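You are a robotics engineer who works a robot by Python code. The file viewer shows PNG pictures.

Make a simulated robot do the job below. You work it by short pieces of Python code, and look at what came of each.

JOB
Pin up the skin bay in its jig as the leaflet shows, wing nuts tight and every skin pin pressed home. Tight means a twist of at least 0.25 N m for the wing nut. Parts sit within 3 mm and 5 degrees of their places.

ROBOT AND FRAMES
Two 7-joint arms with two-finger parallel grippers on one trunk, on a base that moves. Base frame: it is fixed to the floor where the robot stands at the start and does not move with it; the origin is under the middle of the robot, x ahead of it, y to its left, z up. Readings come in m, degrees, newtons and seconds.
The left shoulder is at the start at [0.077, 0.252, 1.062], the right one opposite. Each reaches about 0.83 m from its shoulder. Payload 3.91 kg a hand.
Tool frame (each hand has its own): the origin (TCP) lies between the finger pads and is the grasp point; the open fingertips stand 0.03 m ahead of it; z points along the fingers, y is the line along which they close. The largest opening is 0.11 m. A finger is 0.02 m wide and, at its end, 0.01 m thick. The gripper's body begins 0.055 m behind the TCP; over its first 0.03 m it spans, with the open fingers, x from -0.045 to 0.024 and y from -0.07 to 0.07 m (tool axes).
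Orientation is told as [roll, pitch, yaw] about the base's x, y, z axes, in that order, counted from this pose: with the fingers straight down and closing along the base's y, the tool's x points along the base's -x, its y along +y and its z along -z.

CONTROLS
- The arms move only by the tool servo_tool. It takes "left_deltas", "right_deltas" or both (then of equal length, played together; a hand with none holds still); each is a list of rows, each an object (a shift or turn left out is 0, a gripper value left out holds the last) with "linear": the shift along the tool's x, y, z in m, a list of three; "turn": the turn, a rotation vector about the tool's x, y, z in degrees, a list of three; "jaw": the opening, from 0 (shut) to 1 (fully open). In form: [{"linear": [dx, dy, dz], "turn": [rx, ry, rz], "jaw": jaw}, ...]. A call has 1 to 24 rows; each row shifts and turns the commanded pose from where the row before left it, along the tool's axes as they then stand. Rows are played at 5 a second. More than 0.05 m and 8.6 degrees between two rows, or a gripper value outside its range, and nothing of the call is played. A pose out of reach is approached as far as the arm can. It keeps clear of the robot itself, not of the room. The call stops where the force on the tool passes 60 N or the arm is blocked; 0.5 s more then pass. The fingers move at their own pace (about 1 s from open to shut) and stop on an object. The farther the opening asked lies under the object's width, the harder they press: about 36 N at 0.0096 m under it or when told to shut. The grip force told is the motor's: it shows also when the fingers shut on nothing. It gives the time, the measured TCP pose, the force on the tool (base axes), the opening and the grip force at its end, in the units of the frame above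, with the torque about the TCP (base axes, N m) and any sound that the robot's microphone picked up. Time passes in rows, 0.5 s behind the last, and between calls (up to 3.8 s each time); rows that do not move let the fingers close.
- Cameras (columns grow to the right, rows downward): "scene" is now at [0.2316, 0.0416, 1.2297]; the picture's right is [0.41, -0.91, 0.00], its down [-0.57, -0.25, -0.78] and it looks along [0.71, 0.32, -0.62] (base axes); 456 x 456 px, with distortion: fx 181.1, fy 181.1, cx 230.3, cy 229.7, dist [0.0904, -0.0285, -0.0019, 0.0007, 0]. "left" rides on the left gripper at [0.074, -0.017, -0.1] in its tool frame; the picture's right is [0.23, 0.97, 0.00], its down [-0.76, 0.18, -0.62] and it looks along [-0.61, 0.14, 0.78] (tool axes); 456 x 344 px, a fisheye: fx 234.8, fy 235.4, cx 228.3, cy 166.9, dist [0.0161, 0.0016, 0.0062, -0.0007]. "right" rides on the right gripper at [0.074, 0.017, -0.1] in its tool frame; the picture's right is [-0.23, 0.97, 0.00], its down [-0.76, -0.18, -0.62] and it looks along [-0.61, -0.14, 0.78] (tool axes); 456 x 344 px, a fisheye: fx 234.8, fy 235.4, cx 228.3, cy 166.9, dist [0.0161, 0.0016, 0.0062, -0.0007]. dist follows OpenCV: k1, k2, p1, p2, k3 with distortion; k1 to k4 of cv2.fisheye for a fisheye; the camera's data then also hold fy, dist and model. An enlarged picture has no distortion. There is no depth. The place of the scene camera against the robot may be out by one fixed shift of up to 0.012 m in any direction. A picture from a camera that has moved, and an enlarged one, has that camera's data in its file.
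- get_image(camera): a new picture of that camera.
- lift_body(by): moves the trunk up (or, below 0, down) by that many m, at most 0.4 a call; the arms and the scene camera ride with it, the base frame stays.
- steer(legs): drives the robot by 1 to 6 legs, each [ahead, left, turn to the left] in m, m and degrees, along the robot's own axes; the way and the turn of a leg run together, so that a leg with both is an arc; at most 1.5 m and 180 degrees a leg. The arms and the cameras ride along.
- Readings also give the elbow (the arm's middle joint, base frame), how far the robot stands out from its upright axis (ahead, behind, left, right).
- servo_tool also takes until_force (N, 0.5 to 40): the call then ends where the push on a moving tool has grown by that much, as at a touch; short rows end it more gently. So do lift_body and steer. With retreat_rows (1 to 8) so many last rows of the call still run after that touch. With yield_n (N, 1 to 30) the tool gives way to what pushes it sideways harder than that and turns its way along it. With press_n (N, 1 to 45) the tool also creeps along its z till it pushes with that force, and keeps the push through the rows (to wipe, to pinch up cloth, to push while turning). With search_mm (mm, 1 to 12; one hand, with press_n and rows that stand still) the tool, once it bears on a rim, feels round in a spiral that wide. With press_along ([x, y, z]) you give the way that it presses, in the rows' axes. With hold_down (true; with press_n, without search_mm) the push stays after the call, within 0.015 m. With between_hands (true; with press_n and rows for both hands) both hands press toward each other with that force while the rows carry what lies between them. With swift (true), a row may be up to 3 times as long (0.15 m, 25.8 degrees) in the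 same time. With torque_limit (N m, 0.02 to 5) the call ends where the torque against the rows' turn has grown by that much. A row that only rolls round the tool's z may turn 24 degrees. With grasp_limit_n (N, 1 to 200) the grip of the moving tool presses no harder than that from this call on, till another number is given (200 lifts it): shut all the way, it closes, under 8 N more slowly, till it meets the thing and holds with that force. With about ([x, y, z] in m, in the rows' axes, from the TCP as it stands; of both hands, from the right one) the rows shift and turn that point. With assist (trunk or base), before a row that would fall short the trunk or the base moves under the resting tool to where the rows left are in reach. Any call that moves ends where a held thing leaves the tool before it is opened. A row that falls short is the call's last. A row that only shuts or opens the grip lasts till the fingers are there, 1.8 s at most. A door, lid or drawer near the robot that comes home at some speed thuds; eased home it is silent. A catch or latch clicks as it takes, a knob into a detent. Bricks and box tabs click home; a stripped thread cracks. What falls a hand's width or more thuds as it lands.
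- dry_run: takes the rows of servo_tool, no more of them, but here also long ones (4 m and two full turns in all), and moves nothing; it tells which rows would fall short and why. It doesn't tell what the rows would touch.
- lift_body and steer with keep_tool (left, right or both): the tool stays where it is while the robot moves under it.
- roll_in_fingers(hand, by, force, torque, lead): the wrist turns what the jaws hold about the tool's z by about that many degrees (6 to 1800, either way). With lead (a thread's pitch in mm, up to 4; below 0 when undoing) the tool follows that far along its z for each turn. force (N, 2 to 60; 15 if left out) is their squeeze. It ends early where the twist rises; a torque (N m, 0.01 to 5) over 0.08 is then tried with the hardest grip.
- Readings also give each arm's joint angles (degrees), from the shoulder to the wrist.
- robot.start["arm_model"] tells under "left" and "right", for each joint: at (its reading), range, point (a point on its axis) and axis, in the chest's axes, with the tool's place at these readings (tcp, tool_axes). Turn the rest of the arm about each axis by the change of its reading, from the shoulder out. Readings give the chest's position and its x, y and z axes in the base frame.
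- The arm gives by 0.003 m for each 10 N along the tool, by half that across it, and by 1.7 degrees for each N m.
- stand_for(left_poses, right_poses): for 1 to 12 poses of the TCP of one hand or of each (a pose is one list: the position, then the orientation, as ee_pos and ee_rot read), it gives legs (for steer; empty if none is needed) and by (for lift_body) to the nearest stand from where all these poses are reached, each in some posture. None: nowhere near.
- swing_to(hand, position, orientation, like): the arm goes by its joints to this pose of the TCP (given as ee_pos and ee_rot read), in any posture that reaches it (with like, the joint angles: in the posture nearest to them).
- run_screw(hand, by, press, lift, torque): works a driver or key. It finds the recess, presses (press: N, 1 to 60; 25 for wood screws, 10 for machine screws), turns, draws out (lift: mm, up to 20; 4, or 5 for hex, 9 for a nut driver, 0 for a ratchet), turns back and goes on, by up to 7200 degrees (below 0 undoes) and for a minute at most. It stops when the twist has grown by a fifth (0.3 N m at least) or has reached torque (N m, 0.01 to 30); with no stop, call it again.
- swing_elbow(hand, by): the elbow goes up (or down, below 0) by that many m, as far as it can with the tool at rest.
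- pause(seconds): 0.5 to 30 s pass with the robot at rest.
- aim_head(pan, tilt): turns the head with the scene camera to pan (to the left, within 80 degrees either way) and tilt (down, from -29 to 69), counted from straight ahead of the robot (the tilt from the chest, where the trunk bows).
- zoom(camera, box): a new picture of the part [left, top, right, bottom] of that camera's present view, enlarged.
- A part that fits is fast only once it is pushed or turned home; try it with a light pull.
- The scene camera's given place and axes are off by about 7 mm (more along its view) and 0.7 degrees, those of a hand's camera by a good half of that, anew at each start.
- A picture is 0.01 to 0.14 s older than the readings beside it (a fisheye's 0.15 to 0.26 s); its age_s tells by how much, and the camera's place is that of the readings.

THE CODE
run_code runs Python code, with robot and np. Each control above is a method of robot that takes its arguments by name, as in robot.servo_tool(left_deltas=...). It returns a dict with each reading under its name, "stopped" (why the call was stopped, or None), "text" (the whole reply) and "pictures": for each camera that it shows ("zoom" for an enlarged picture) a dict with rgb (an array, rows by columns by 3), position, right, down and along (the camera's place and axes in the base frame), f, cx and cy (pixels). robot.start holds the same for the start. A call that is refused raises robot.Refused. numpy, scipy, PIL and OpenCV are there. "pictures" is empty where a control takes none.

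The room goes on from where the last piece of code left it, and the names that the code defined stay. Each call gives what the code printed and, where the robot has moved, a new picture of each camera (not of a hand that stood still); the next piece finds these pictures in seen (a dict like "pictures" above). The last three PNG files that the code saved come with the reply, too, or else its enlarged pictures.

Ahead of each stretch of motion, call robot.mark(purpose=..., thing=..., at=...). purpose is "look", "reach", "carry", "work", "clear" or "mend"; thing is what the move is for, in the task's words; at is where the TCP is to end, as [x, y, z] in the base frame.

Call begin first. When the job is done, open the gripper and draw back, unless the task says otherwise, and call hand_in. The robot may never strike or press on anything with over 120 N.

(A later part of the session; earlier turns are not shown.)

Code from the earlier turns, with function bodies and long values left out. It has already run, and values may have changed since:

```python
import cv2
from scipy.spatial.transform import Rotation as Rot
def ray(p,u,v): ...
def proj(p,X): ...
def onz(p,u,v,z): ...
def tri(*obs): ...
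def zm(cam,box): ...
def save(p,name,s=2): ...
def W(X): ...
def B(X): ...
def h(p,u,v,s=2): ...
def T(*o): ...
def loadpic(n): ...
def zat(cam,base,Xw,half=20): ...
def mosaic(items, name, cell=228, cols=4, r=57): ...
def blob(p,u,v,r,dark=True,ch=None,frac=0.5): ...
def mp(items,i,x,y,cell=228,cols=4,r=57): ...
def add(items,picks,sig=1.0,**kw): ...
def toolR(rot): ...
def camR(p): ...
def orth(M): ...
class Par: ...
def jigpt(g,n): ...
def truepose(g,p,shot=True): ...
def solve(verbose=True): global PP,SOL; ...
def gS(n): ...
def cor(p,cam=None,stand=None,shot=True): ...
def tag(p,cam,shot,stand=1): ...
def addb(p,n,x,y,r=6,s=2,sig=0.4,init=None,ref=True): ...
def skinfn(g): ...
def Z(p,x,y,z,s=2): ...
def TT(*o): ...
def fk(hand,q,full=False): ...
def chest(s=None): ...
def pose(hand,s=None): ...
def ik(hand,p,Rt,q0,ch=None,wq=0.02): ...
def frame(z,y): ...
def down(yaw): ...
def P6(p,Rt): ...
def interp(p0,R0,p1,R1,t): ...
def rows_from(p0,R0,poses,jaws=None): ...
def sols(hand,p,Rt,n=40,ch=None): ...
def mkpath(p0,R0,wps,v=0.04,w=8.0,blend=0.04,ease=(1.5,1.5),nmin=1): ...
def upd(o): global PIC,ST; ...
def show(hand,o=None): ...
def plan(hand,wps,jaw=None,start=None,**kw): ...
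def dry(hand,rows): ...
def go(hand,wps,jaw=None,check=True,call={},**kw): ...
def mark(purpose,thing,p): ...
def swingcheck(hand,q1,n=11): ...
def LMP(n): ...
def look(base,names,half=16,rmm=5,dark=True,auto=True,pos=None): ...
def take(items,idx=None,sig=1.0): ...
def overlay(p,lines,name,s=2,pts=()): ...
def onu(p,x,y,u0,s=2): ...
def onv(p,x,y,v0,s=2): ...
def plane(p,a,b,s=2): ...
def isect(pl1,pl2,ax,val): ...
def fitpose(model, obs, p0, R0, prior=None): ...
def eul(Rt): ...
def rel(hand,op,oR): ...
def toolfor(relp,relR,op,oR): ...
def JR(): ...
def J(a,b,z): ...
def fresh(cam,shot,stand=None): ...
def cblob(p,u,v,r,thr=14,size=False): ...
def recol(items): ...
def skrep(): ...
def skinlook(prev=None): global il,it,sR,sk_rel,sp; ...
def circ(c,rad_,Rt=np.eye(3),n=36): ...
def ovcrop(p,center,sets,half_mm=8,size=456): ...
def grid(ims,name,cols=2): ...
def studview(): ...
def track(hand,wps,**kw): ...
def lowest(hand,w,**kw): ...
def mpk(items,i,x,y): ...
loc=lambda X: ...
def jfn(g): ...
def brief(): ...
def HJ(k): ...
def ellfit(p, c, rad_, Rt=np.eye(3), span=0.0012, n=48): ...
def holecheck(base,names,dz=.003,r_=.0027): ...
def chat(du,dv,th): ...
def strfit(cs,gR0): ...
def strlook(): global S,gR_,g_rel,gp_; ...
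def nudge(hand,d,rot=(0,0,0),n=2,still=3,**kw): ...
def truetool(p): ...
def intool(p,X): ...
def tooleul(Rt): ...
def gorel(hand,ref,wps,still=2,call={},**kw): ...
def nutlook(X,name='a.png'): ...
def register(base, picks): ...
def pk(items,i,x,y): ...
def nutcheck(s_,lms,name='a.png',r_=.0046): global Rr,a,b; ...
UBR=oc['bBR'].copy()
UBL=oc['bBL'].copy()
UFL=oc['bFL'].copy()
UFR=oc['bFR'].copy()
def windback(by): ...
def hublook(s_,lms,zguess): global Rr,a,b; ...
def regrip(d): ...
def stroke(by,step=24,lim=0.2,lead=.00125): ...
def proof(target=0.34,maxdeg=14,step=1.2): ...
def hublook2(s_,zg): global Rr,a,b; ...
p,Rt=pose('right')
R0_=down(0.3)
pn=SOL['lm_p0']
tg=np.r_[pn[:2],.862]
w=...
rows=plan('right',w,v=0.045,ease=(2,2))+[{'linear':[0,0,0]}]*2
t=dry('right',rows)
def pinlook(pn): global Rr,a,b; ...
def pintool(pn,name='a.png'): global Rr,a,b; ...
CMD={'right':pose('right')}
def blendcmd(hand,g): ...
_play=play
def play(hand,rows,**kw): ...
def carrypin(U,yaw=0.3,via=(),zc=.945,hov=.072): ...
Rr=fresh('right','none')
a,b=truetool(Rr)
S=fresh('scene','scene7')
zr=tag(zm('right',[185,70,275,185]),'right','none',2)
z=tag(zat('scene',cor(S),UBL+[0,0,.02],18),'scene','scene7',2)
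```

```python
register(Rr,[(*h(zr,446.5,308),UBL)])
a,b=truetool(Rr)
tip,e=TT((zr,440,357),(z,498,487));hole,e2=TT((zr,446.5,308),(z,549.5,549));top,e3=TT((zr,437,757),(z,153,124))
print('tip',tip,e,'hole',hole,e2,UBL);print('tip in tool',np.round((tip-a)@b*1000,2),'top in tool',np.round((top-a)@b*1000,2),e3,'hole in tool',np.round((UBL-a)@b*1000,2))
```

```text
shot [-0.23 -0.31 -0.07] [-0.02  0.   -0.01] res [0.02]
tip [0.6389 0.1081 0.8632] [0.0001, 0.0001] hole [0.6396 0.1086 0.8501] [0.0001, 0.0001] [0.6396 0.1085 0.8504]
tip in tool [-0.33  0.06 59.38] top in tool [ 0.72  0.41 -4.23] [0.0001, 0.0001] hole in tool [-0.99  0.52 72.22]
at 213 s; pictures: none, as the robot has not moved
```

```python
mark('work','skin pin',UBL+[0,0,.038])
rows=[{'linear':[-.0003,.0002,.003]},{'linear':[-.0003,.0002,.004]}]+[{'linear':[0,0,.004]}]*4+[{'linear':[0,0,.002]}]*7
o=play('right',rows,until_force=8)
def pindepth(U,name='a.png'):
    global Rr,a,b
    Rr=fresh('right','none');a,b=truetool(Rr);S=fresh('scene','scene7')
    zr=tag(zm('right',[185,80,275,185]),'right','none',2);z=tag(zat('scene',cor(S),U+[0,0,.02],18),'scene','scene7',2)
    pts=list(circ(U,.0065,n=12))+list(circ(U+[0,0,.042],.0036,n=12))
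    grid([overlay(zr,[],None,1,pts),overlay(z,[],None,1,pts)],name); print('flange in tool',np.round((U-a)@b*1000,2))
    return zr,z
zr,z=pindepth(UBL)
```

```text
right t 215.9 pos [0.6386 0.1081 0.8946] rot [0.1 0.  0.3] F [ 0.7  1.1 -2.3] M [ 0.03 -0.01 -0.01] gap 0.0117 grip 36.0 q [122.  15. -86. 107.  91. -94. 107.] stopped stopped in row 12 (right hand): the force on the tool changed by as much as was asked; the commanded pose now lies on the row's line, as far along as the tool got
    ["right joints allow a turn about the tool's z of: [60.0, -270.0]", "stopped in row 12 (right hand): the force on the tool changed by as much as was asked; the commanded pose now lies on the row's line, as far along as the tool got"]
flange in tool [-0.2   1.4  43.84]
at 216 s; pictures: scene, right, a.png
```

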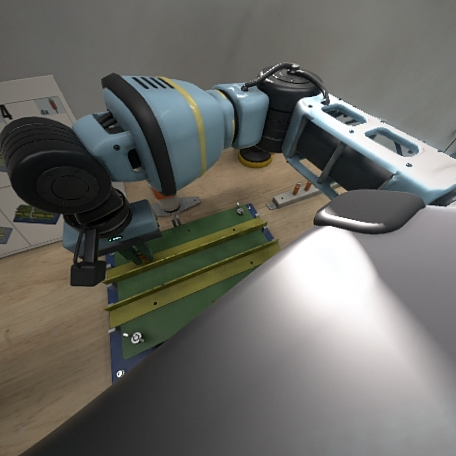

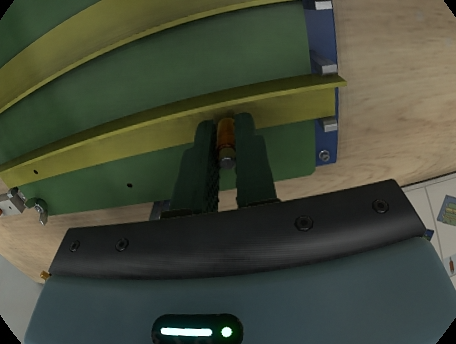

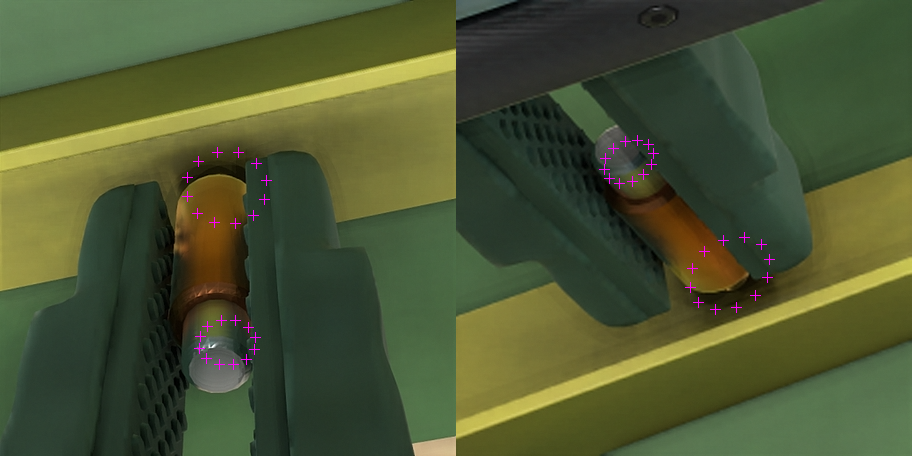

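```python
o=play('right',[{'linear':[0,0,0]}]*6,press_n=25)
zr,z=pindepth(UBL)
```

```text
right t 217.3 pos [0.6391 0.1094 0.8883] rot [ 0.3 -0.3  0.3] F [-0.7 -2.9 24. ] M [-0.16  0.01  0.  ] gap 0.0117 grip 35.9 q [121.  15. -86. 108.  90. -94. 107.] stopped None
    ["right joints allow a turn about the tool's z of: [70.0, -270.0]", 'heard: snap']
flange in tool [-0.04  0.07 38.6 ]
at 217 s; pictures: scene, right, a.png
```

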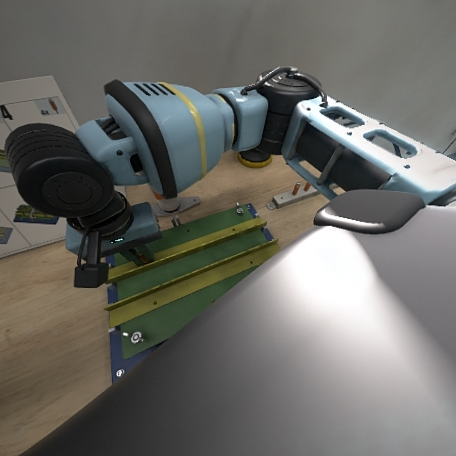

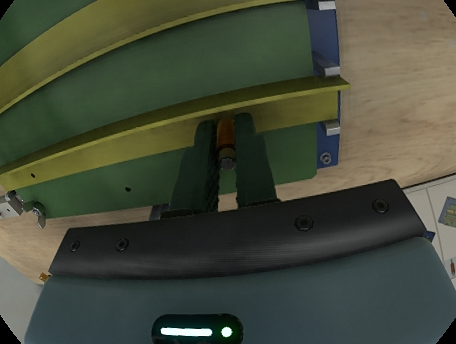

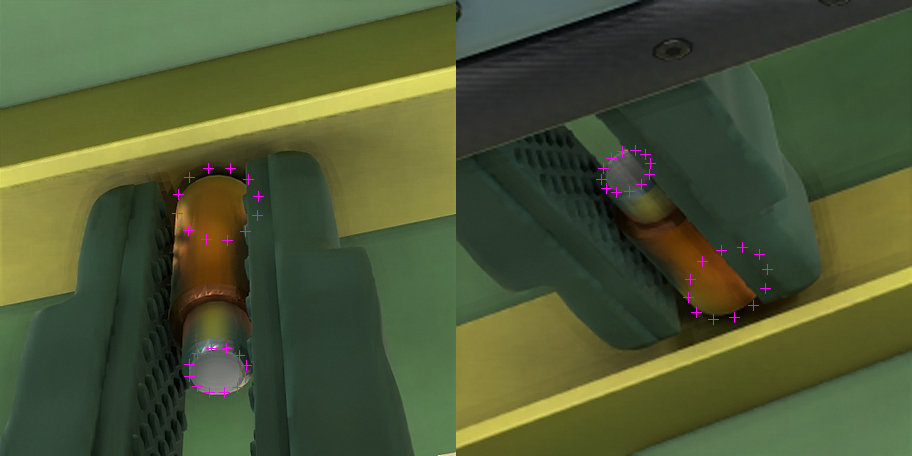

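```python
o=upd(robot.pause(seconds=0.5));show('right')
```

```text
right t 217.8 pos [0.6391 0.1094 0.8883] rot [ 0.3 -0.3  0.3] F [-0.7 -2.8 23.4] M [-0.16  0.02 -0.01] gap 0.0117 grip 36.5 q [121.  15. -86. 108.  90. -94. 107.] stopped None
at 218 s; pictures: scene
```

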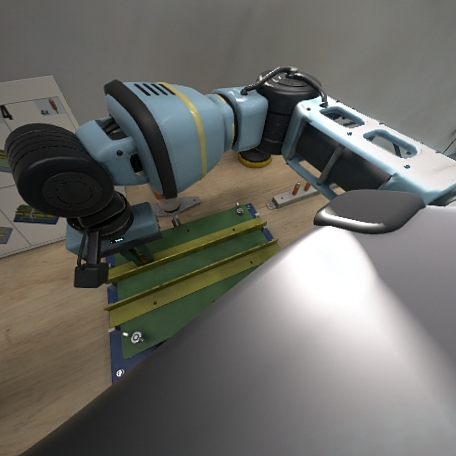

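```python
mark('clear','skin pin',UBL+[0,0,.09])
o=_play('right',[{'linear':[0,0,-.002]}]*2)
```

```text
right t 218.5 pos [0.6392 0.1094 0.8883] rot [ 0.3 -0.2  0.3] F [ 0.8 -2.3 15. ] M [-0.1  -0.04  0.05] gap 0.0117 grip 36.1 q [121.  15. -86. 108.  90. -94. 107.] stopped None
    ["right joints allow a turn about the tool's z of: [60.0, -270.0]"]
at 219 s; pictures: scene
```

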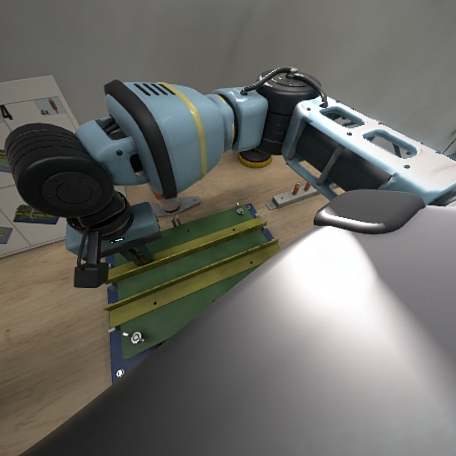

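```python
o=_play('right',[{'linear':[0,0,-.003]}]*2+[{'linear':[0,0,-.002]}])
```

```text
right t 219.3 pos [0.6394 0.1094 0.8883] rot [ 0.2 -0.   0.3] F [ 0.   0.4 -2.6] M [-0.04 -0.02  0.  ] gap 0.0117 grip 36.3 q [121.  15. -86. 108.  90. -94. 107.] stopped None
    ["right joints allow a turn about the tool's z of: [60.0, -270.0]"]
at 219 s; pictures: scene
```

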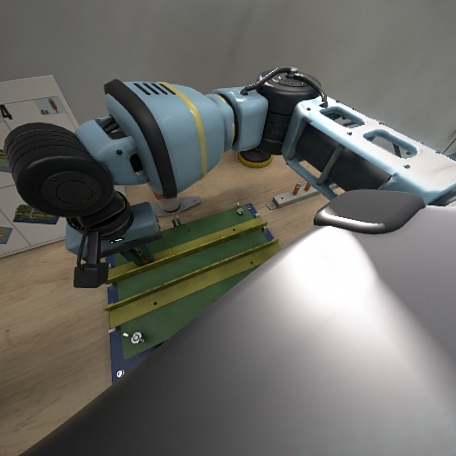

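```python
def play(hand,rows,**kw):
    p,Rt=CMD.get(hand,pose(hand))
    for rw in rows:
        p=p+Rt@np.array(rw.get('linear',[0,0,0]),float);Rt=Rt@Rot.from_rotvec(np.radians(rw.get('turn',[0,0,0]))).as_matrix()
    o=_play(hand,rows,**kw); CMD[hand]=(p,Rt)
    q,Rq=pose(hand)
    if o['stopped'] or 'press_n' in kw or np.linalg.norm(o[hand+'_ft_force'])>2.5: CMD[hand]=(q,Rt)
    else:
        print('    off command mm',np.round((q-p)*1000,1),np.round(np.degrees(Rot.from_matrix(Rq@Rt.T).as_rotvec()),2)); blendcmd(hand,0.3)
    return o
CMD['right']=(pose('right')[0]+[0,0,.001],down(.3))
def nextpin(k,via=(),yaw=0.3,up=.052):
    global pn
    o=play('right',[{'linear':[0,0,0],'jaw':0.025/0.11}])
    p,Rt=CMD['right'];Rd=down(yaw)
    pn=SOL['lm_p%d'%k];tg=np.r_[pn[:2],.8605]
    w=[(p+[0,0,up],Rt,0.025,0.008)]+[(np.array(x[0],float),down(x[1])) for x in via]+[(tg+[0,0,.07],Rd,None,0.02),(tg+[0,0,.035],Rd,0.02,.008),(tg,Rd,0.012)]
    rows=plan('right',w,start=(p,Rt),v=0.045,ease=(2,2))+[{'linear':[0,0,0]}]*2
    t=dry('right',rows);print(len(rows),t)
    if not t.startswith('every'): raise RuntimeError(t)
    mark('reach','skin pin',tg); o=play('right',rows); return pintool(pn)
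e=nextpin(1,via=[([.68,-.16,.942],0.3)])
```

```text
right t 219.9 pos [0.6381 0.1091 0.8899] rot [ 0.2 -0.   0.3] F [-0.6  0.6 -0.6] M [-0.    0.01  0.  ] gap 0.0252 grip 0.0 q [121.  15. -86. 108.  90. -94. 107.] stopped None
    ["right joints allow a turn about the tool's z of: [60.0, -270.0]"]
    off command mm [-1.2 -0.3  0.6] [ 0.2  0.  -0. ]
20 every row is in reach
right t 224.0 pos [ 0.7043 -0.3133  0.8618] rot [ 0.2 -0.   0.3] F [-0.2 -0.3  0.8] M [-0.   -0.02  0.  ] gap 0.0252 grip 0.0 q [112.  89. -80. 125.  89. -89.  50.] stopped None
    ["right joints allow a turn about the tool's z of: [120.0, -220.0]"]
    off command mm [ 1.9 -2.2  1.3] [ 0.2  0.  -0. ]
pin top in tool mm [ 3.59  2.58 -3.21] score 39 [0.13 0.03 0.39]
at 224 s; pictures: scene, right, a.png
```

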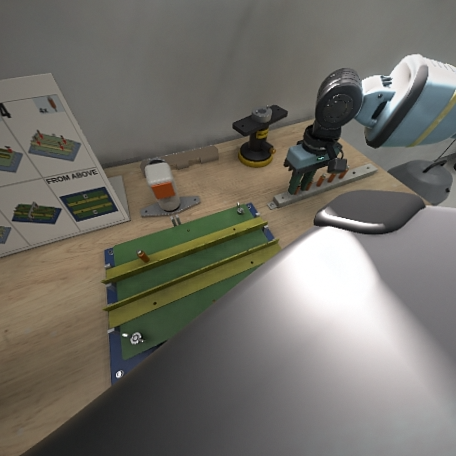

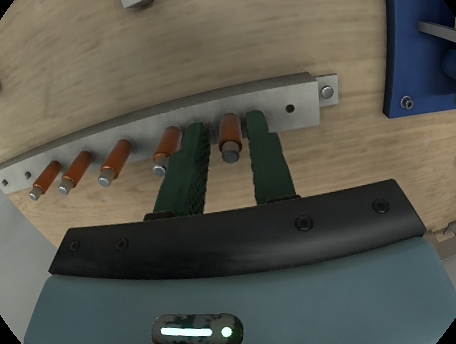

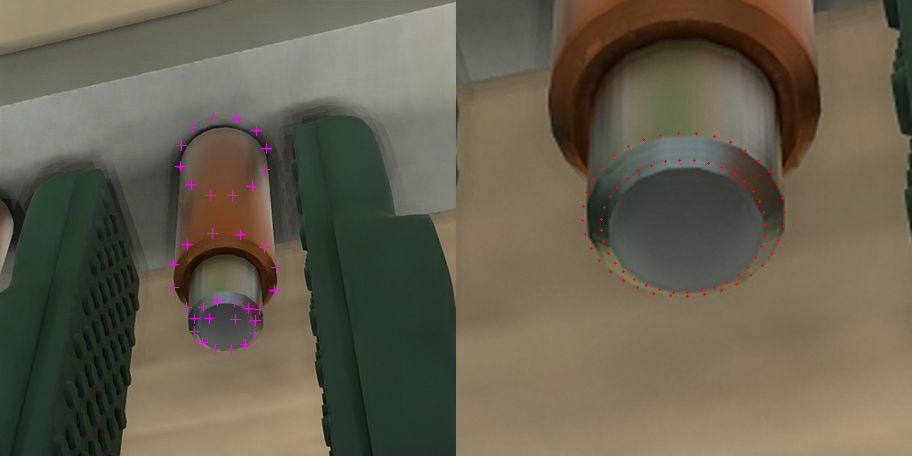

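```python
def centre_close(e,tol=.001):
    for i in range(3):
        d=e-np.array([.0003,0,-.0037])
        if np.hypot(*d[:2])<tol and abs(d[2])<.002: break
        d=d*(0.85 if i==0 else 0.9)
        o=play('right',[{'linear':[float(x/2) for x in d]}]*2+[{'linear':[0,0,0]}]*2); e=pintool(pn)
    o=play('right',[{'linear':[0,0,0],'jaw':0.0}]); return e
e=centre_close(e)
```

```text
right t 224.9 pos [ 0.7015 -0.3105  0.8609] rot [ 0.2 -0.   0.3] F [ 0.9 -0.7 -0.2] M [0.02 0.02 0.06] gap 0.0252 grip 0.0 q [112.  89. -80. 126.  89. -89.  51.] stopped None
    ["right joints allow a turn about the tool's z of: [120.0, -220.0]"]
    off command mm [ 1.3 -0.8  0.4] [ 0.14  0.   -0.  ]
pin top in tool mm [ 3.16  0.37 -3.03] score 36 [ 0.05 -0.03  0.36]
right t 225.8 pos [ 0.6991 -0.3106  0.8618] rot [ 0.2 -0.   0.3] F [0.5 0.2 0. ] M [ 0.    0.02 -0.01] gap 0.0252 grip 0.1 q [112.  89. -80. 126.  89. -89.  51.] stopped None
    ["right joints allow a turn about the tool's z of: [120.0, -220.0]"]
    off command mm [ 1.2 -1.1  1.8] [ 0.1  0.  -0. ]
pin top in tool mm [-3.19 -0.6  -2.94] score 44 [ 0.06 -0.02  0.39]
right t 226.7 pos [ 0.7016 -0.31    0.8586] rot [ 0.2 -0.   0.3] F [-0.   0.1  0. ] M [-0.01  0.03  0.  ] gap 0.0252 grip 0.1 q [111.  89. -80. 126.  89. -89.  51.] stopped None
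    ["right joints allow a turn about the tool's z of: [120.0, -220.0]"]
    off command mm [ 0.1  0.4 -1.3] [ 0.07  0.   -0.  ]
pin top in tool mm [ 3.7   0.39 -4.87] score 34 [0.02 0.01 0.33]
right t 227.3 pos [ 0.7007 -0.3096  0.8593] rot [0.1 0.  0.1] F [-0.4 -2.2  1. ] M [-0.07  0.02 -0.01] gap 0.0113 grip 35.8 q [111.  89. -80. 126.  89. -89.  51.] stopped None
    ["right joints allow a turn about the tool's z of: [120.0, -220.0]"]
    off command mm [-0.8  0.7 -0.2] [-0.05 -0.   -0.2 ]
at 227 s; pictures: scene, right, a.png
```

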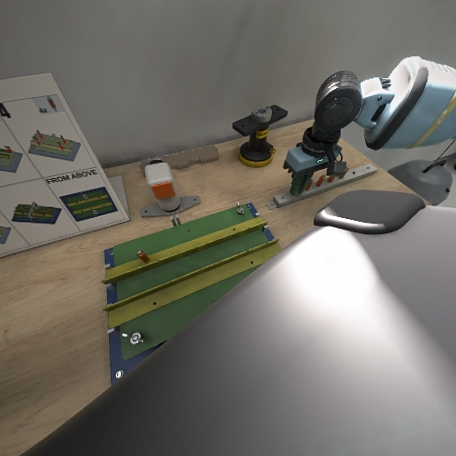

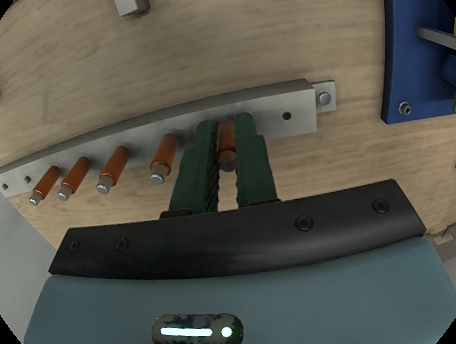

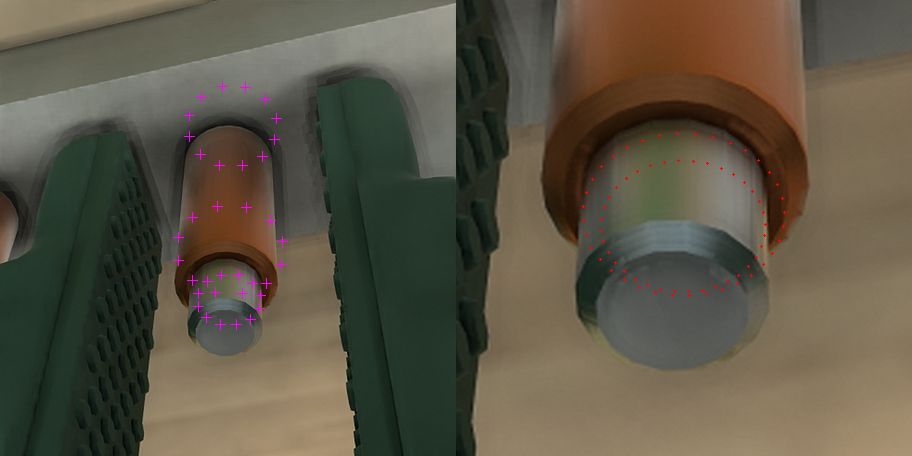

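```python
from scipy.ndimage import map_coordinates as mc
def multifit(p,c,rings,span=.0012,n=40):
    cp_=cor(p); a_=cv2.GaussianBlur(np.asarray(p['rgb']).astype(np.float32),(0,0),0.8)
    def samp(X):
        uv=proj(cp_,B(X)); return np.stack([mc(a_[:,:,k],[uv[:,1],uv[:,0]],order=1,mode='nearest') for k in range(3)],1)
    def score(cc): return np.mean([np.mean(np.minimum(np.linalg.norm(samp(circ(cc+[0,0,dz],r_+.0002,n=n))-samp(circ(cc+[0,0,dz],r_-.0002,n=n)),axis=1),45)) for r_,dz in rings])
    c=np.array(c,float)
    for step,k in ((span/5,5),(span/20,3)): c=max((c+[i*step,j*step,0] for i in range(-k,k+1) for j in range(-k,k+1)),key=score)
    return c,score(c)
def pintool(pn,name='a.png'):
    global Rr,a,b
    Rr=fresh('right','none'); a,b=truetool(Rr); z2=tag(zat('right',cor(Rr),pn,22),'right','none',2)
    c,s=multifit(z2,pn,[(.0035,0),(.00445,-.001)],span=.0018)
    ovcrop(z2,c,[(circ(c-[0,0,.001],.00445),(255,0,0)),(circ(c,.0035),(255,0,0))],12).save(name)
    e=(c-a)@b; print('pin top in tool mm',np.round(e*1000,2),'model',np.round((pn-a)@b*1000,2),'score %.0f'%s); return e
e2=pintool(pn,'c.png')
o=carrypin(UFL,via=[([.62,-.10,.95],0.3)])
def hoverlook(U):
    global Rr,a,b,zr,z
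    Rr=fresh('right','none');S=fresh('scene','scene7')
    ph=tag(zat('right',cor(Rr),U,12),'right','none',2); c,sc=ellfit(ph,U,.0029,span=.0012); print('hole score',sc)
    register(Rr,[(ph,*proj(cor(ph),B(c))[0],U)]); a,b=truetool(Rr)
    zr=tag(zm('right',[205,90,250,135]),'right',Rr['shot'],2);z=tag(zat('scene',cor(S),U+[0,0,.008],10),'scene','scene7',2)
    tip=a+b@[0,0,.0593]
    grid([overlay(zr,[],None,1,[tip]+list(circ(U,.0029,n=8))),overlay(z,[],None,1,[tip]+list(circ(U,.0029,n=8)))],'a.png')
    print('hole in tool',np.round((U-a)@b*1000,2),tooleul(b))
hoverlook(UFL)
```

```text
pin top in tool mm [-0.72  0.25 -4.83] model [ 0.   -0.19 -4.83] score 34
24 every row is in reach
right t 232.2 pos [0.5481 0.1075 0.9212] rot [0.1 0.  0.3] F [-0.2 -0.6  0.1] M [-0.   -0.02  0.  ] gap 0.0113 grip 36.1 q [127.  10. -84. 119.  97. -94. 124.] stopped None
    ["right joints allow a turn about the tool's z of: [50.0, -290.0]"]
    off command mm [ 0.  -0.6 -1.2] [ 0.1  0.  -0. ]
hole score 69.63593
shot [ 0.8  -0.2   0.36] [ 0.02 -0.05 -0.  ] res [0.04]
hole in tool [-0.37  1.32 71.39] [ 0.07 -0.03  0.37]
at 232 s; pictures: scene, right, c.png, a.png
```

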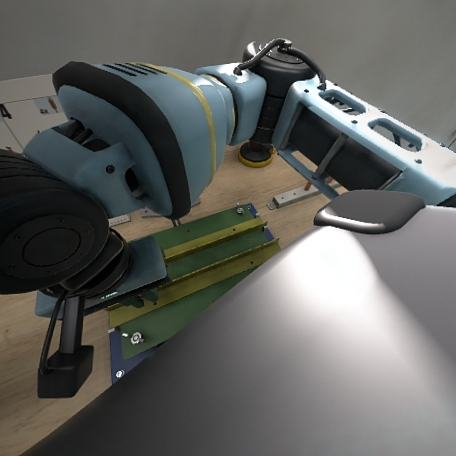

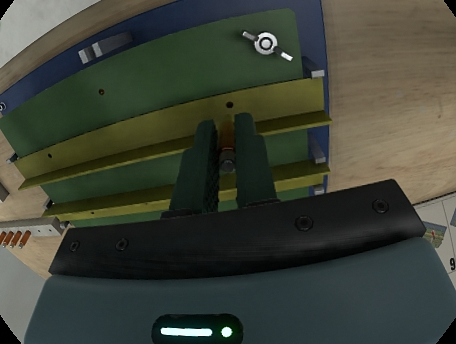

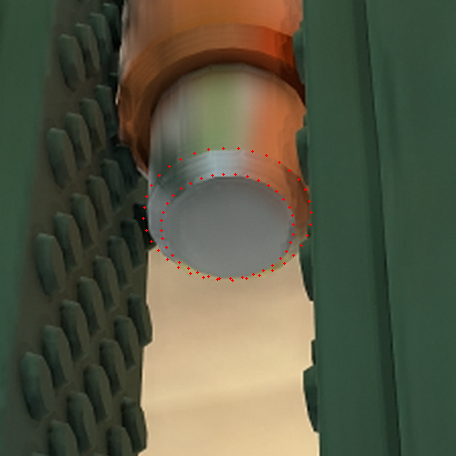

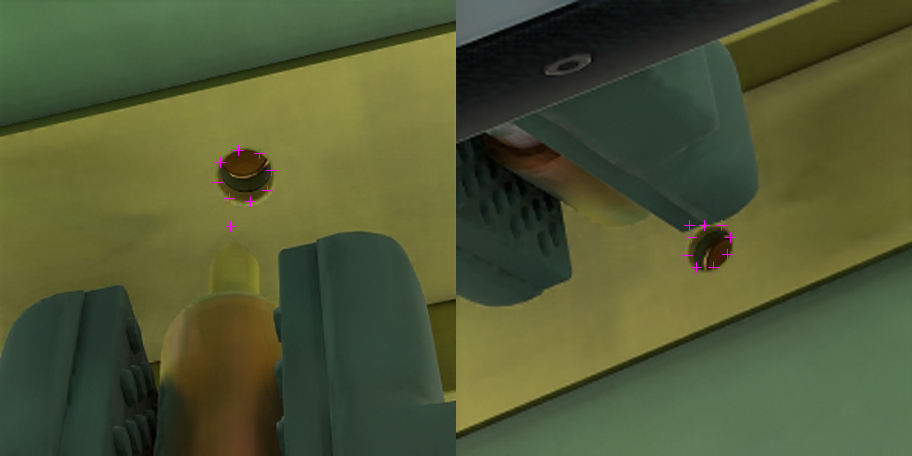

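```python
def tipfrom(x,y,zt):
    o_,d=ray(cor(zr),x,y);o_=(W(o_)-a)@b;d=W(d)@b; return o_+d*(zt-o_[2])/d[2]
def insert(U,tip,gain=0.9):
    hl=(U-a)@b; d=(hl-tip); print('tip',np.round(tip*1000,2),'to go',np.round(d*1000,2))
    mark('work','skin pin',U+[0,0,.038]); z0=pose('right')[0][2]
    dx,dy=float(d[0]*gain),float(d[1]*gain)
    rows=[{'linear':[dx/2,dy/2,.003]},{'linear':[dx/2,dy/2,.004]}]+[{'linear':[0,0,.004]}]*4+[{'linear':[0,0,.003]}]*5
    o=play('right',rows,until_force=8); depth=z0-pose('right')[0][2]-d[2]; print('depth in hole mm %.1f'%(depth*1000))
    if depth<0.011: print('NOT IN'); pindepth(U); return False
    o=play('right',[{'linear':[0,0,0]}]*5,press_n=25); snap='snap' in o['text']
    f=o['right_ft_force'][2]; pindepth(U); zs=pose('right')[0][2]
    if not snap: print('no snap'); return False
    mark('clear','skin pin',U+[0,0,.09])
    up=(f+2.5)/2200
    o=play('right',[{'linear':[0,0,-up/3]}]*3); print('rise under pull mm %.2f'%((pose('right')[0][2]-zs)*1000))
    CMD['right']=(pose('right')[0]+[0,0,.001],CMD['right'][1])
    return True
ok=insert(UFL,tipfrom(234,240,.0584))
```

```text
tip [-1.11  0.09 58.4 ] to go [ 0.74  1.23 12.99]
right t 234.8 pos [0.546  0.1082 0.894 ] rot [0.  0.  0.3] F [ 1.  -0.5 -1.7] M [-0.01 -0.04  0.  ] gap 0.0113 grip 36.3 q [124.  10. -87. 120.  93. -92. 124.] stopped stopped in row 10 (right hand): the force on the tool changed by as much as was asked; the commanded pose now lies on the row's line, as far along as the tool got
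    ["right joints allow a turn about the tool's z of: [50.0, -290.0]", "stopped in row 10 (right hand): the force on the tool changed by as much as was asked; the commanded pose now lies on the row's line, as far along as the tool got"]
depth in hole mm 14.2
right t 235.9 pos [0.5459 0.1082 0.8899] rot [ 0.1 -0.3  0.3] F [-0.  -2.9 24.5] M [-0.15 -0.08  0.05] gap 0.0113 grip 36.0 q [123.  10. -87. 120.  92. -92. 124.] stopped None
    ["right joints allow a turn about the tool's z of: [50.0, -290.0]", 'heard: snap']
flange in tool [-2.25  1.24 37.72]
right t 236.9 pos [0.5461 0.1084 0.8899] rot [-0.2  0.1  0.3] F [-1.2 -1.6 -5.9] M [-0.11  0.02  0.01] gap 0.0113 grip 35.9 q [123.  10. -87. 119.  92. -92. 124.] stopped None
    ["right joints allow a turn about the tool's z of: [50.0, -290.0]"]
rise under pull mm 0.00
at 237 s; pictures: scene, right, a.png
```

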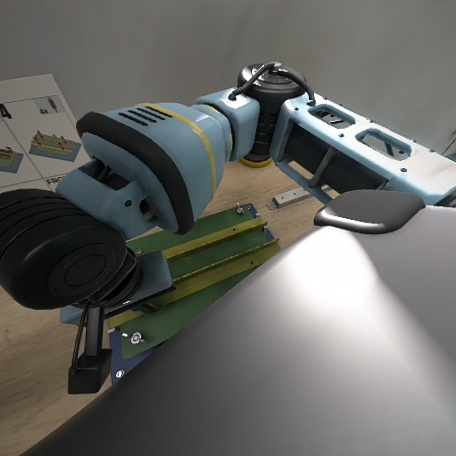

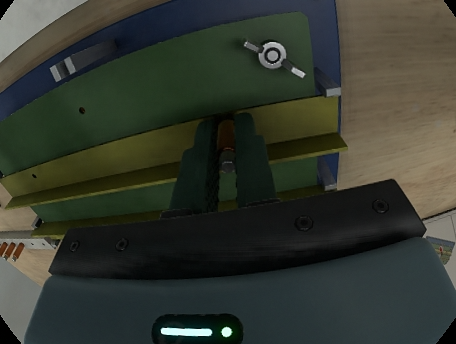

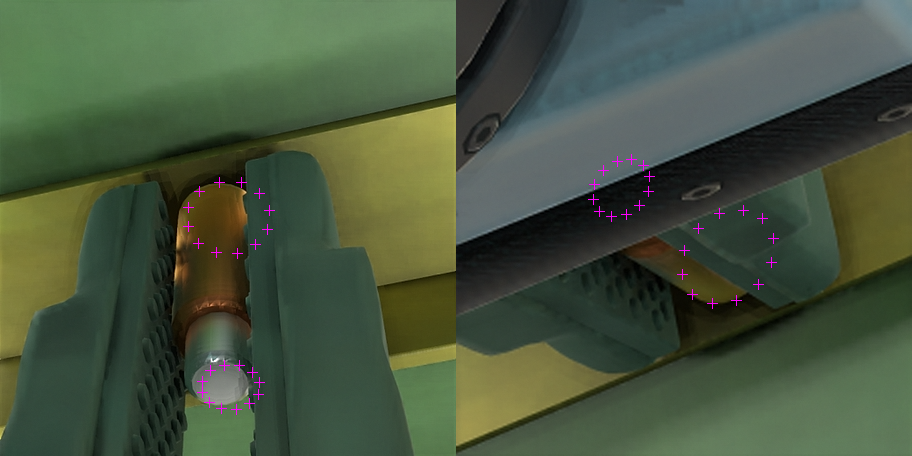

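```python
e=nextpin(2,via=[([.64,-.16,.942],0.3)])
```

```text
right t 237.9 pos [0.5462 0.1085 0.8901] rot [-0.2  0.1  0.3] F [-0.5 -0.3 -0.6] M [-0.    0.01 -0.02] gap 0.0253 grip 0.1 q [123.  10. -87. 119.  92. -92. 124.] stopped None
    ["right joints allow a turn about the tool's z of: [50.0, -290.0]"]
    off command mm [ 0.1  0.2 -0.8] [-0.23  0.1   0.  ]
22 every row is in reach
right t 242.4 pos [ 0.7038 -0.3499  0.8619] rot [-0.2  0.1  0.3] F [ 0.2 -0.8  0.5] M [-0.01 -0.03 -0.02] gap 0.0253 grip 0.1 q [106.  94. -76. 122.  90. -88.  43.] stopped None
    ["right joints allow a turn about the tool's z of: [130.0, -210.0]"]
    off command mm [1.1 1.2 1.4] [-0.2  0.1  0. ]
pin top in tool mm [ 1.34  0.05 -2.69] model [ 1.16 -0.58 -2.69] score 32
at 242 s; pictures: scene, right, a.png
```

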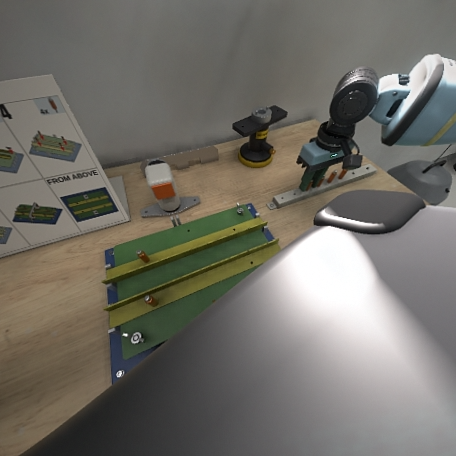

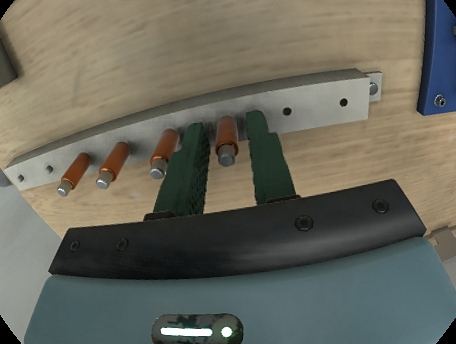

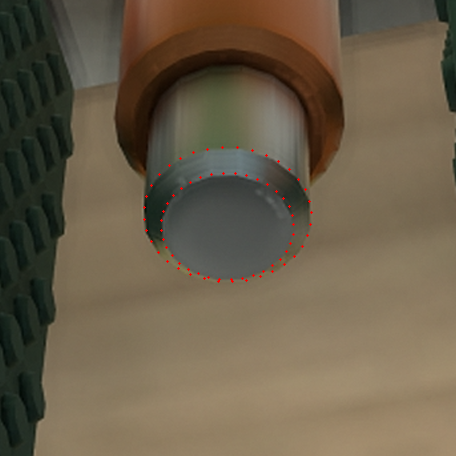

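```python
o=play('right',[{'linear':[0,0,0],'jaw':0.0}])
o=carrypin(UBR,via=[([.665,-.2,.948],0.3)],hov=.073)
hoverlook(UBR)
```

```text
right t 243.2 pos [ 0.7038 -0.3499  0.862 ] rot [-0.2  0.1  0.3] F [-0.9  0.   0.1] M [-0.01  0.01  0.03] gap 0.0115 grip 35.2 q [106.  94. -76. 122.  90. -88.  43.] stopped None
    ["right joints allow a turn about the tool's z of: [130.0, -210.0]"]
    off command mm [0.8 0.9 1.1] [-0.14  0.07  0.  ]
19 every row is in reach
right t 247.1 pos [ 0.6423 -0.0903  0.9232] rot [-0.2  0.1  0.3] F [-0.2  1.   0.4] M [ 0.01 -0.01  0.01] gap 0.0115 grip 35.8 q [ 116.   50.  -72.  134.   97. -103.   98.] stopped None
    ["right joints allow a turn about the tool's z of: [70.0, -270.0]"]
    off command mm [ 1.9  1.1 -0.2] [-0.2  0.1  0. ]
hole score 57.252888
shot [-0.35  0.4  -0.18] [0.   0.04 0.01] res [0.03]
hole in tool [ 0.49  0.66 72.99] [-0.17  0.16  0.37]
at 247 s; pictures: scene, right, a.png
```

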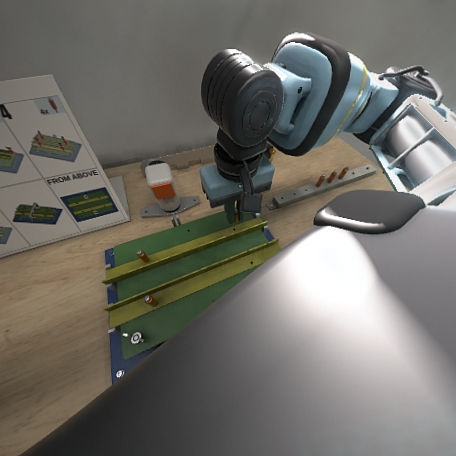

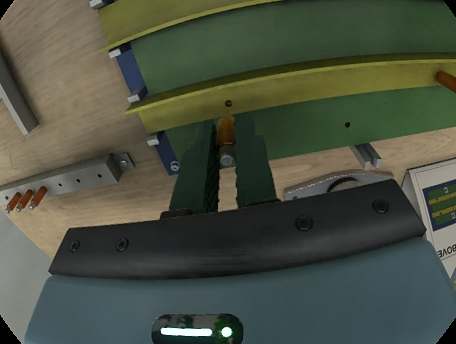

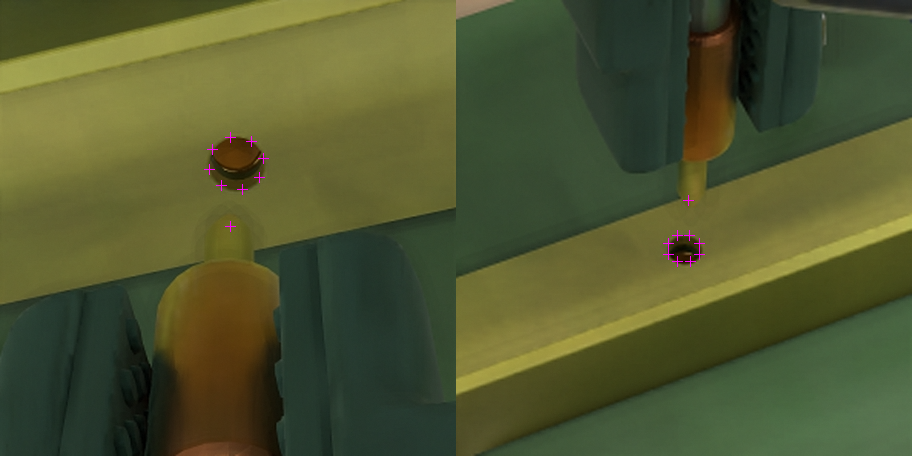

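```python
def insert(U,tip,gain=0.9):
    hl=(U-a)@b; d=(hl-tip); print('tip',np.round(tip*1000,2),'to go',np.round(d*1000,2))
    mark('work','skin pin',U+[0,0,.038]); z0=pose('right')[0][2]
    dx,dy=float(d[0]*gain),float(d[1]*gain)
    rows=[{'linear':[dx/2,dy/2,.003]},{'linear':[dx/2,dy/2,.004]}]+[{'linear':[0,0,.004]}]*4+[{'linear':[0,0,.003]}]*5
    o=play('right',rows,until_force=8); depth=z0-pose('right')[0][2]-d[2]; print('depth in hole mm %.1f'%(depth*1000))
    if depth<0.011: print('NOT IN'); pindepth(U); return False
    o=play('right',[{'linear':[0,0,0]}]*5,press_n=25); snap='snap' in o['text']
    f=o['right_ft_force'][2]; pindepth(U); zs=pose('right')[0][2]
    if not snap: print('no snap'); return False
    mark('clear','skin pin',U+[0,0,.09])
    up=(f+2)/2400
    o=play('right',[{'linear':[0,0,-up/3]}]*3); print('rise under pull mm %.2f'%((pose('right')[0][2]-zs)*1000))
    CMD['right']=(pose('right')[0]+[0,0,.0005],CMD['right'][1])
    return True
ok=insert(UBR,tipfrom(231,212,.0605))
```

```text
tip [ 0.91  0.25 60.5 ] to go [-0.42  0.41 12.49]
right t 249.7 pos [ 0.6417 -0.0903  0.8947] rot [-0.1 -0.1  0.4] F [ 0.3 -0.2 -0.7] M [-0.03  0.01 -0.02] gap 0.0115 grip 35.3 q [ 113.   51.  -74.  134.   92. -101.   97.] stopped stopped in row 10 (right hand): the force on the tool changed by as much as was asked; the commanded pose now lies on the row's line, as far along as the tool got
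    ["right joints allow a turn about the tool's z of: [70.0, -270.0]", "stopped in row 10 (right hand): the force on the tool changed by as much as was asked; the commanded pose now lies on the row's line, as far along as the tool got"]
depth in hole mm 16.0
right t 250.9 pos [ 0.6403 -0.0911  0.8899] rot [-0.1 -0.5  0.3] F [-0.2 -2.3 23.4] M [-0.12  0.04  0.  ] gap 0.0115 grip 36.1 q [ 112.   51.  -74.  134.   90. -100.   97.] stopped None
    ["right joints allow a turn about the tool's z of: [70.0, -260.0]", 'heard: snap']
flange in tool [ 0.32 -0.42 40.65]
right t 251.8 pos [ 0.6406 -0.091   0.8899] rot [-0.2 -0.1  0.4] F [ 0.4 -0.5 -2.6] M [ 0.01 -0.06  0.01] gap 0.0115 grip 35.8 q [ 112.   51.  -74.  134.   91. -100.   97.] stopped None
    ["right joints allow a turn about the tool's z of: [70.0, -260.0]"]
rise under pull mm 0.00
at 252 s; pictures: scene, right, a.png
```

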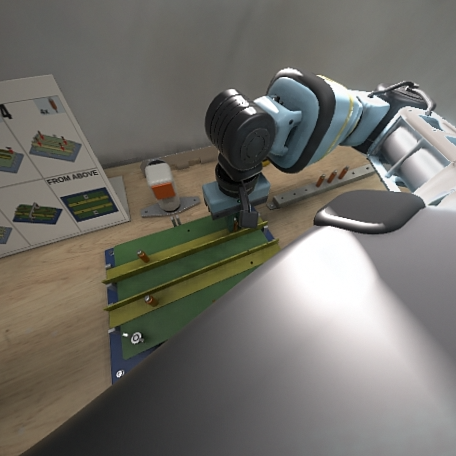

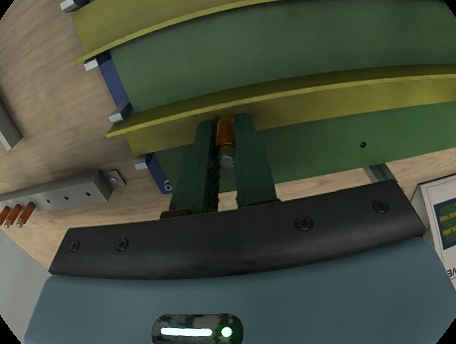

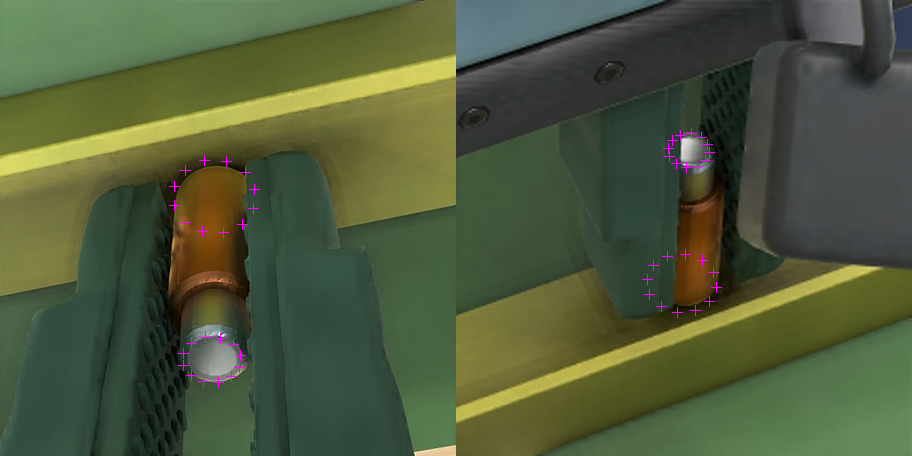

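```python
e=nextpin(3)
```

```text
right t 252.4 pos [ 0.6417 -0.0913  0.8908] rot [-0.2 -0.1  0.4] F [ 0.1 -0.3 -0.8] M [-0.05  0.04 -0.01] gap 0.0257 grip 0.1 q [ 112.   51.  -74.  134.   91. -100.   97.] stopped None
    ["right joints allow a turn about the tool's z of: [70.0, -260.0]"]
    off command mm [ 1.1 -0.2  0.4] [-0.14 -0.13  0.1 ]
18 every row is in reach
right t 256.1 pos [ 0.7045 -0.3892  0.8594] rot [ 0.1 -0.1  0.4] F [ 0.3  0.2 -0.2] M [-0.02 -0.05 -0.03] gap 0.0257 grip 0.0 q [103.  98. -74. 119.  91. -86.  36.] stopped None
    ["right joints allow a turn about the tool's z of: [130.0, -200.0]"]
    off command mm [ 2.   1.9 -1.1] [ 0.1 -0.1  0.1]
pin top in tool mm [ 0.52 -1.12 -3.66] model [ 0.88 -0.67 -3.66] score 34
at 256 s; pictures: scene, right, a.png
```

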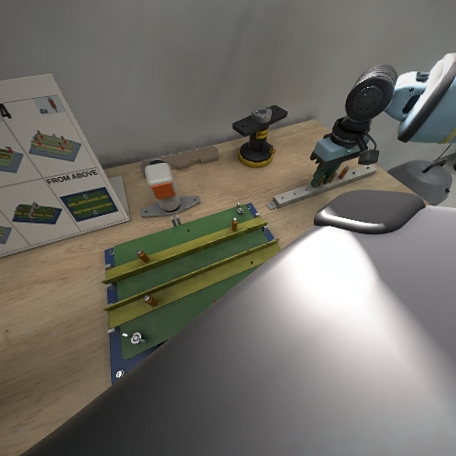

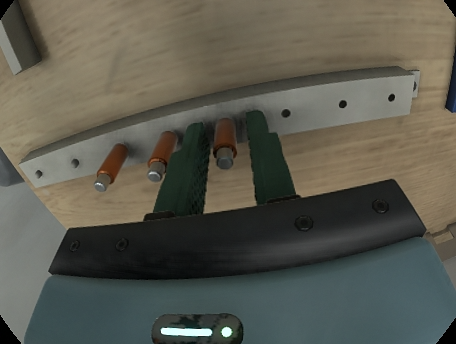

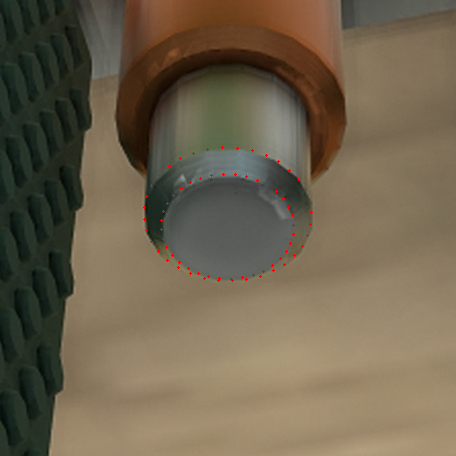

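```python
o=play('right',[{'linear':[0,-.001,0]},{'linear':[0,0,0],'jaw':0.0}])
o=carrypin(UFR,via=[([.63,-.21,.948],0.3)],hov=.072)
hoverlook(UFR)
```

```text
right t 256.8 pos [ 0.7026 -0.3924  0.8597] rot [ 0.1 -0.1  0.4] F [-0.4  0.   0.6] M [-0.02 -0.04  0.  ] gap 0.0115 grip 35.9 q [103.  98. -74. 119.  91. -86.  35.] stopped None
    ["right joints allow a turn about the tool's z of: [130.0, -200.0]"]
    off command mm [-0.6 -0.9 -0.5] [ 0.07 -0.07  0.07]
21 right hand would fall short: row 11, 12, 13, 14, 16 (row 11: joint 4 at its end (1 is at the shoulder); short by 0.008 m and 0.0 degrees; the last pose is in reach with the trunk moved by 0.15 m; with assist the robot looks for a place from which the rows are in reach)
Traceback (most recent call last):
  File "code126", line 3, in <module>
    o=carrypin(UFR,via=[([.63,-.21,.948],0.3)],hov=.072)
  File "code111", line 21, in carrypin
    if not t.startswith('every'): raise RuntimeError(t)
                                  ^^^^^^^^^^^^^^^^^^^^^
RuntimeError: right hand would fall short: row 11, 12, 13, 14, 16 (row 11: joint 4 at its end (1 is at the shoulder); short by 0.008 m and 0.0 degrees; the last pose is in reach with the trunk moved by 0.15 m; with assist the robot looks for a place from which the rows are in reach)
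at 257 s; pictures: scene, right
```

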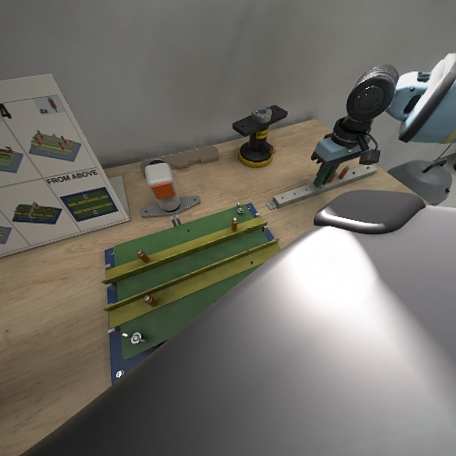

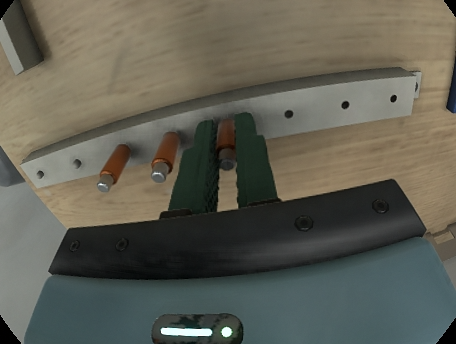

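```python
mark('carry','skin pin',UFR+[0,0,.038])
p,Rt=CMD['right']
rows=plan('right',[(np.r_[p[:2],.935],Rt,0.02,0.02),([.665,-.25,.948],down(.3))],start=(p,Rt),v=0.04,ease=(2,2))
t=dry('right',rows);print(t)
if t.startswith('every'):
    o=play('right',rows)
    o=upd(robot.steer(legs=[[-0.055,0,0]]));show('right');print(o['robot x, y, heading'])
    CMD['right']=pose('right');p,Rt=CMD['right'];Rd=down(.3)
    w=[(np.r_[UFR[:2],.945],Rd,None,0.012),(UFR+[0,0,.072],Rd,0.008)]
    rows=plan('right',w,start=(p,Rt),v=0.035,ease=(2,2))+[{'linear':[0,0,0]}]*4
    t=dry('right',rows+[{'linear':[0,0,.045]}]);print(t)
    if t.startswith('every'):
        o=play('right',rows); hoverlook(UFR)
```

```text
every row is in reach
right t 259.2 pos [ 0.6657 -0.2504  0.9498] rot [ 0.1 -0.1  0.4] F [ 0.3 -0.3 -0.4] M [ 0.03  0.03 -0.01] gap 0.0115 grip 36.0 q [ 109.   81.  -61.  133.  100. -104.   67.] stopped None
    ["right joints allow a turn about the tool's z of: [100.0, -240.0]"]
    off command mm [ 0.7 -0.4  1.8] [ 0.1 -0.1  0.1]
right t 260.7 pos [ 0.6127 -0.2646  0.9503] rot [ 0.1 -0.1  0.4] F [ 0.3  0.1 -0.2] M [ 0.01 -0.01 -0.03] gap 0.0115 grip 35.6 q [ 110.   81.  -61.  133.  100. -104.   67.] stopped None
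[0.1423, 0.1011, 53.3]
every row is in reach
right t 263.6 pos [ 0.5469 -0.0925  0.9226] rot [ 0.1 -0.1  0.4] F [ 0.   0.9 -0.9] M [-0.    0.01 -0.01] gap 0.0115 grip 36.0 q [ 118.   48.  -75.  139.   97. -100.  106.] stopped None
    ["right joints allow a turn about the tool's z of: [60.0, -280.0]"]
    off command mm [-2.2 -0.6  0.2] [ 0.1 -0.1  0.1]
hole score 67.73477
shot [-0.41  0.41 -0.22] [0.   0.04 0.01] res [0.03]
hole in tool [-2.33  0.97 72.62] [ 0.02 -0.09  0.42]
at 264 s; pictures: scene, right, left, a.png
```

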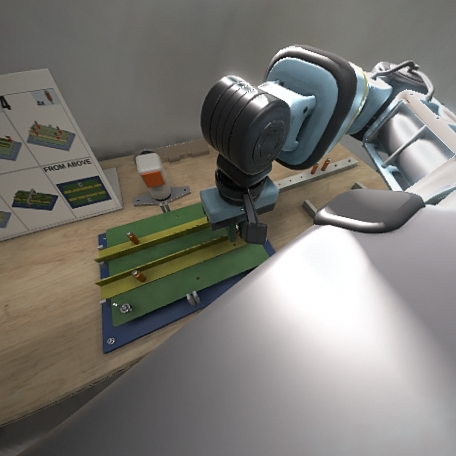

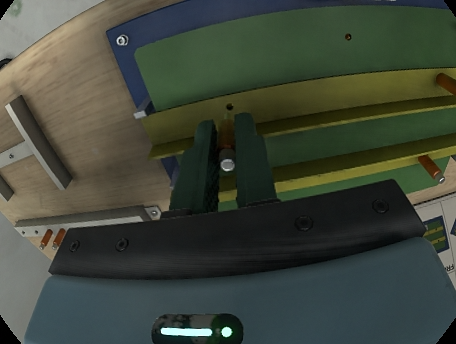

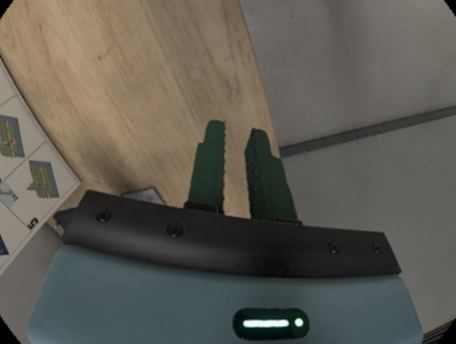

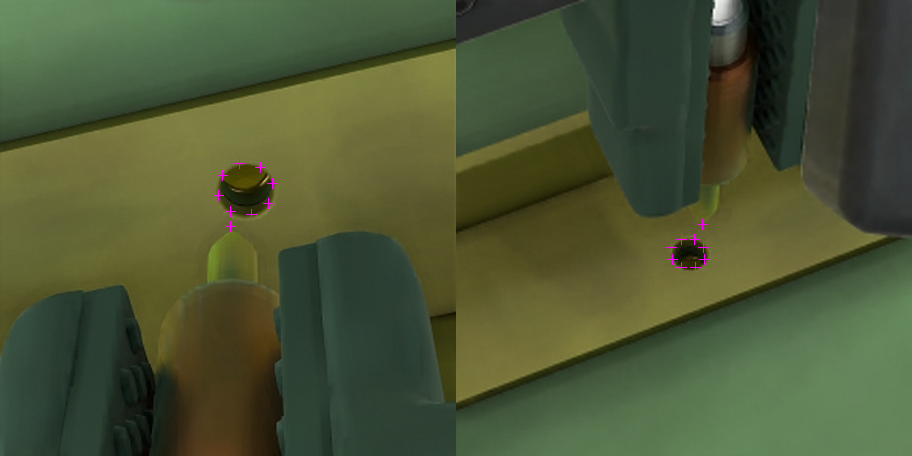

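```python
ok=insert(UFR,tipfrom(232,230,.0595),gain=0.85)
```

```text
tip [-0.53  0.01 59.5 ] to go [-1.8   0.95 13.12]
right t 266.2 pos [ 0.5476 -0.0917  0.8931] rot [ 0.1 -0.1  0.4] F [ 0.7 -0.1 -1.5] M [-0.04 -0.   -0.01] gap 0.0115 grip 36.3 q [114.  48. -78. 140.  92. -98. 106.] stopped stopped in row 10 (right hand): the force on the tool changed by as much as was asked; the commanded pose now lies on the row's line, as far along as the tool got
    ["right joints allow a turn about the tool's z of: [60.0, -270.0]", "stopped in row 10 (right hand): the force on the tool changed by as much as was asked; the commanded pose now lies on the row's line, as far along as the tool got"]
depth in hole mm 16.4
right t 267.3 pos [ 0.548  -0.0919  0.8884] rot [ 0.1 -0.2  0.4] F [-3.3 -0.  23.2] M [-0.08  0.08  0.03] gap 0.0115 grip 35.9 q [114.  48. -78. 140.  90. -98. 105.] stopped None
    ["right joints allow a turn about the tool's z of: [60.0, -270.0]", 'heard: snap']
flange in tool [ 0.1  -0.06 39.01]
right t 268.1 pos [ 0.5481 -0.0918  0.8884] rot [0.  0.  0.4] F [-0.7 -0.4 -5.7] M [-0.   -0.02 -0.02] gap 0.0115 grip 36.4 q [114.  48. -78. 140.  91. -98. 106.] stopped None
    ["right joints allow a turn about the tool's z of: [60.0, -270.0]"]
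rise under pull mm 0.00
at 268 s; pictures: scene, right, a.png
```

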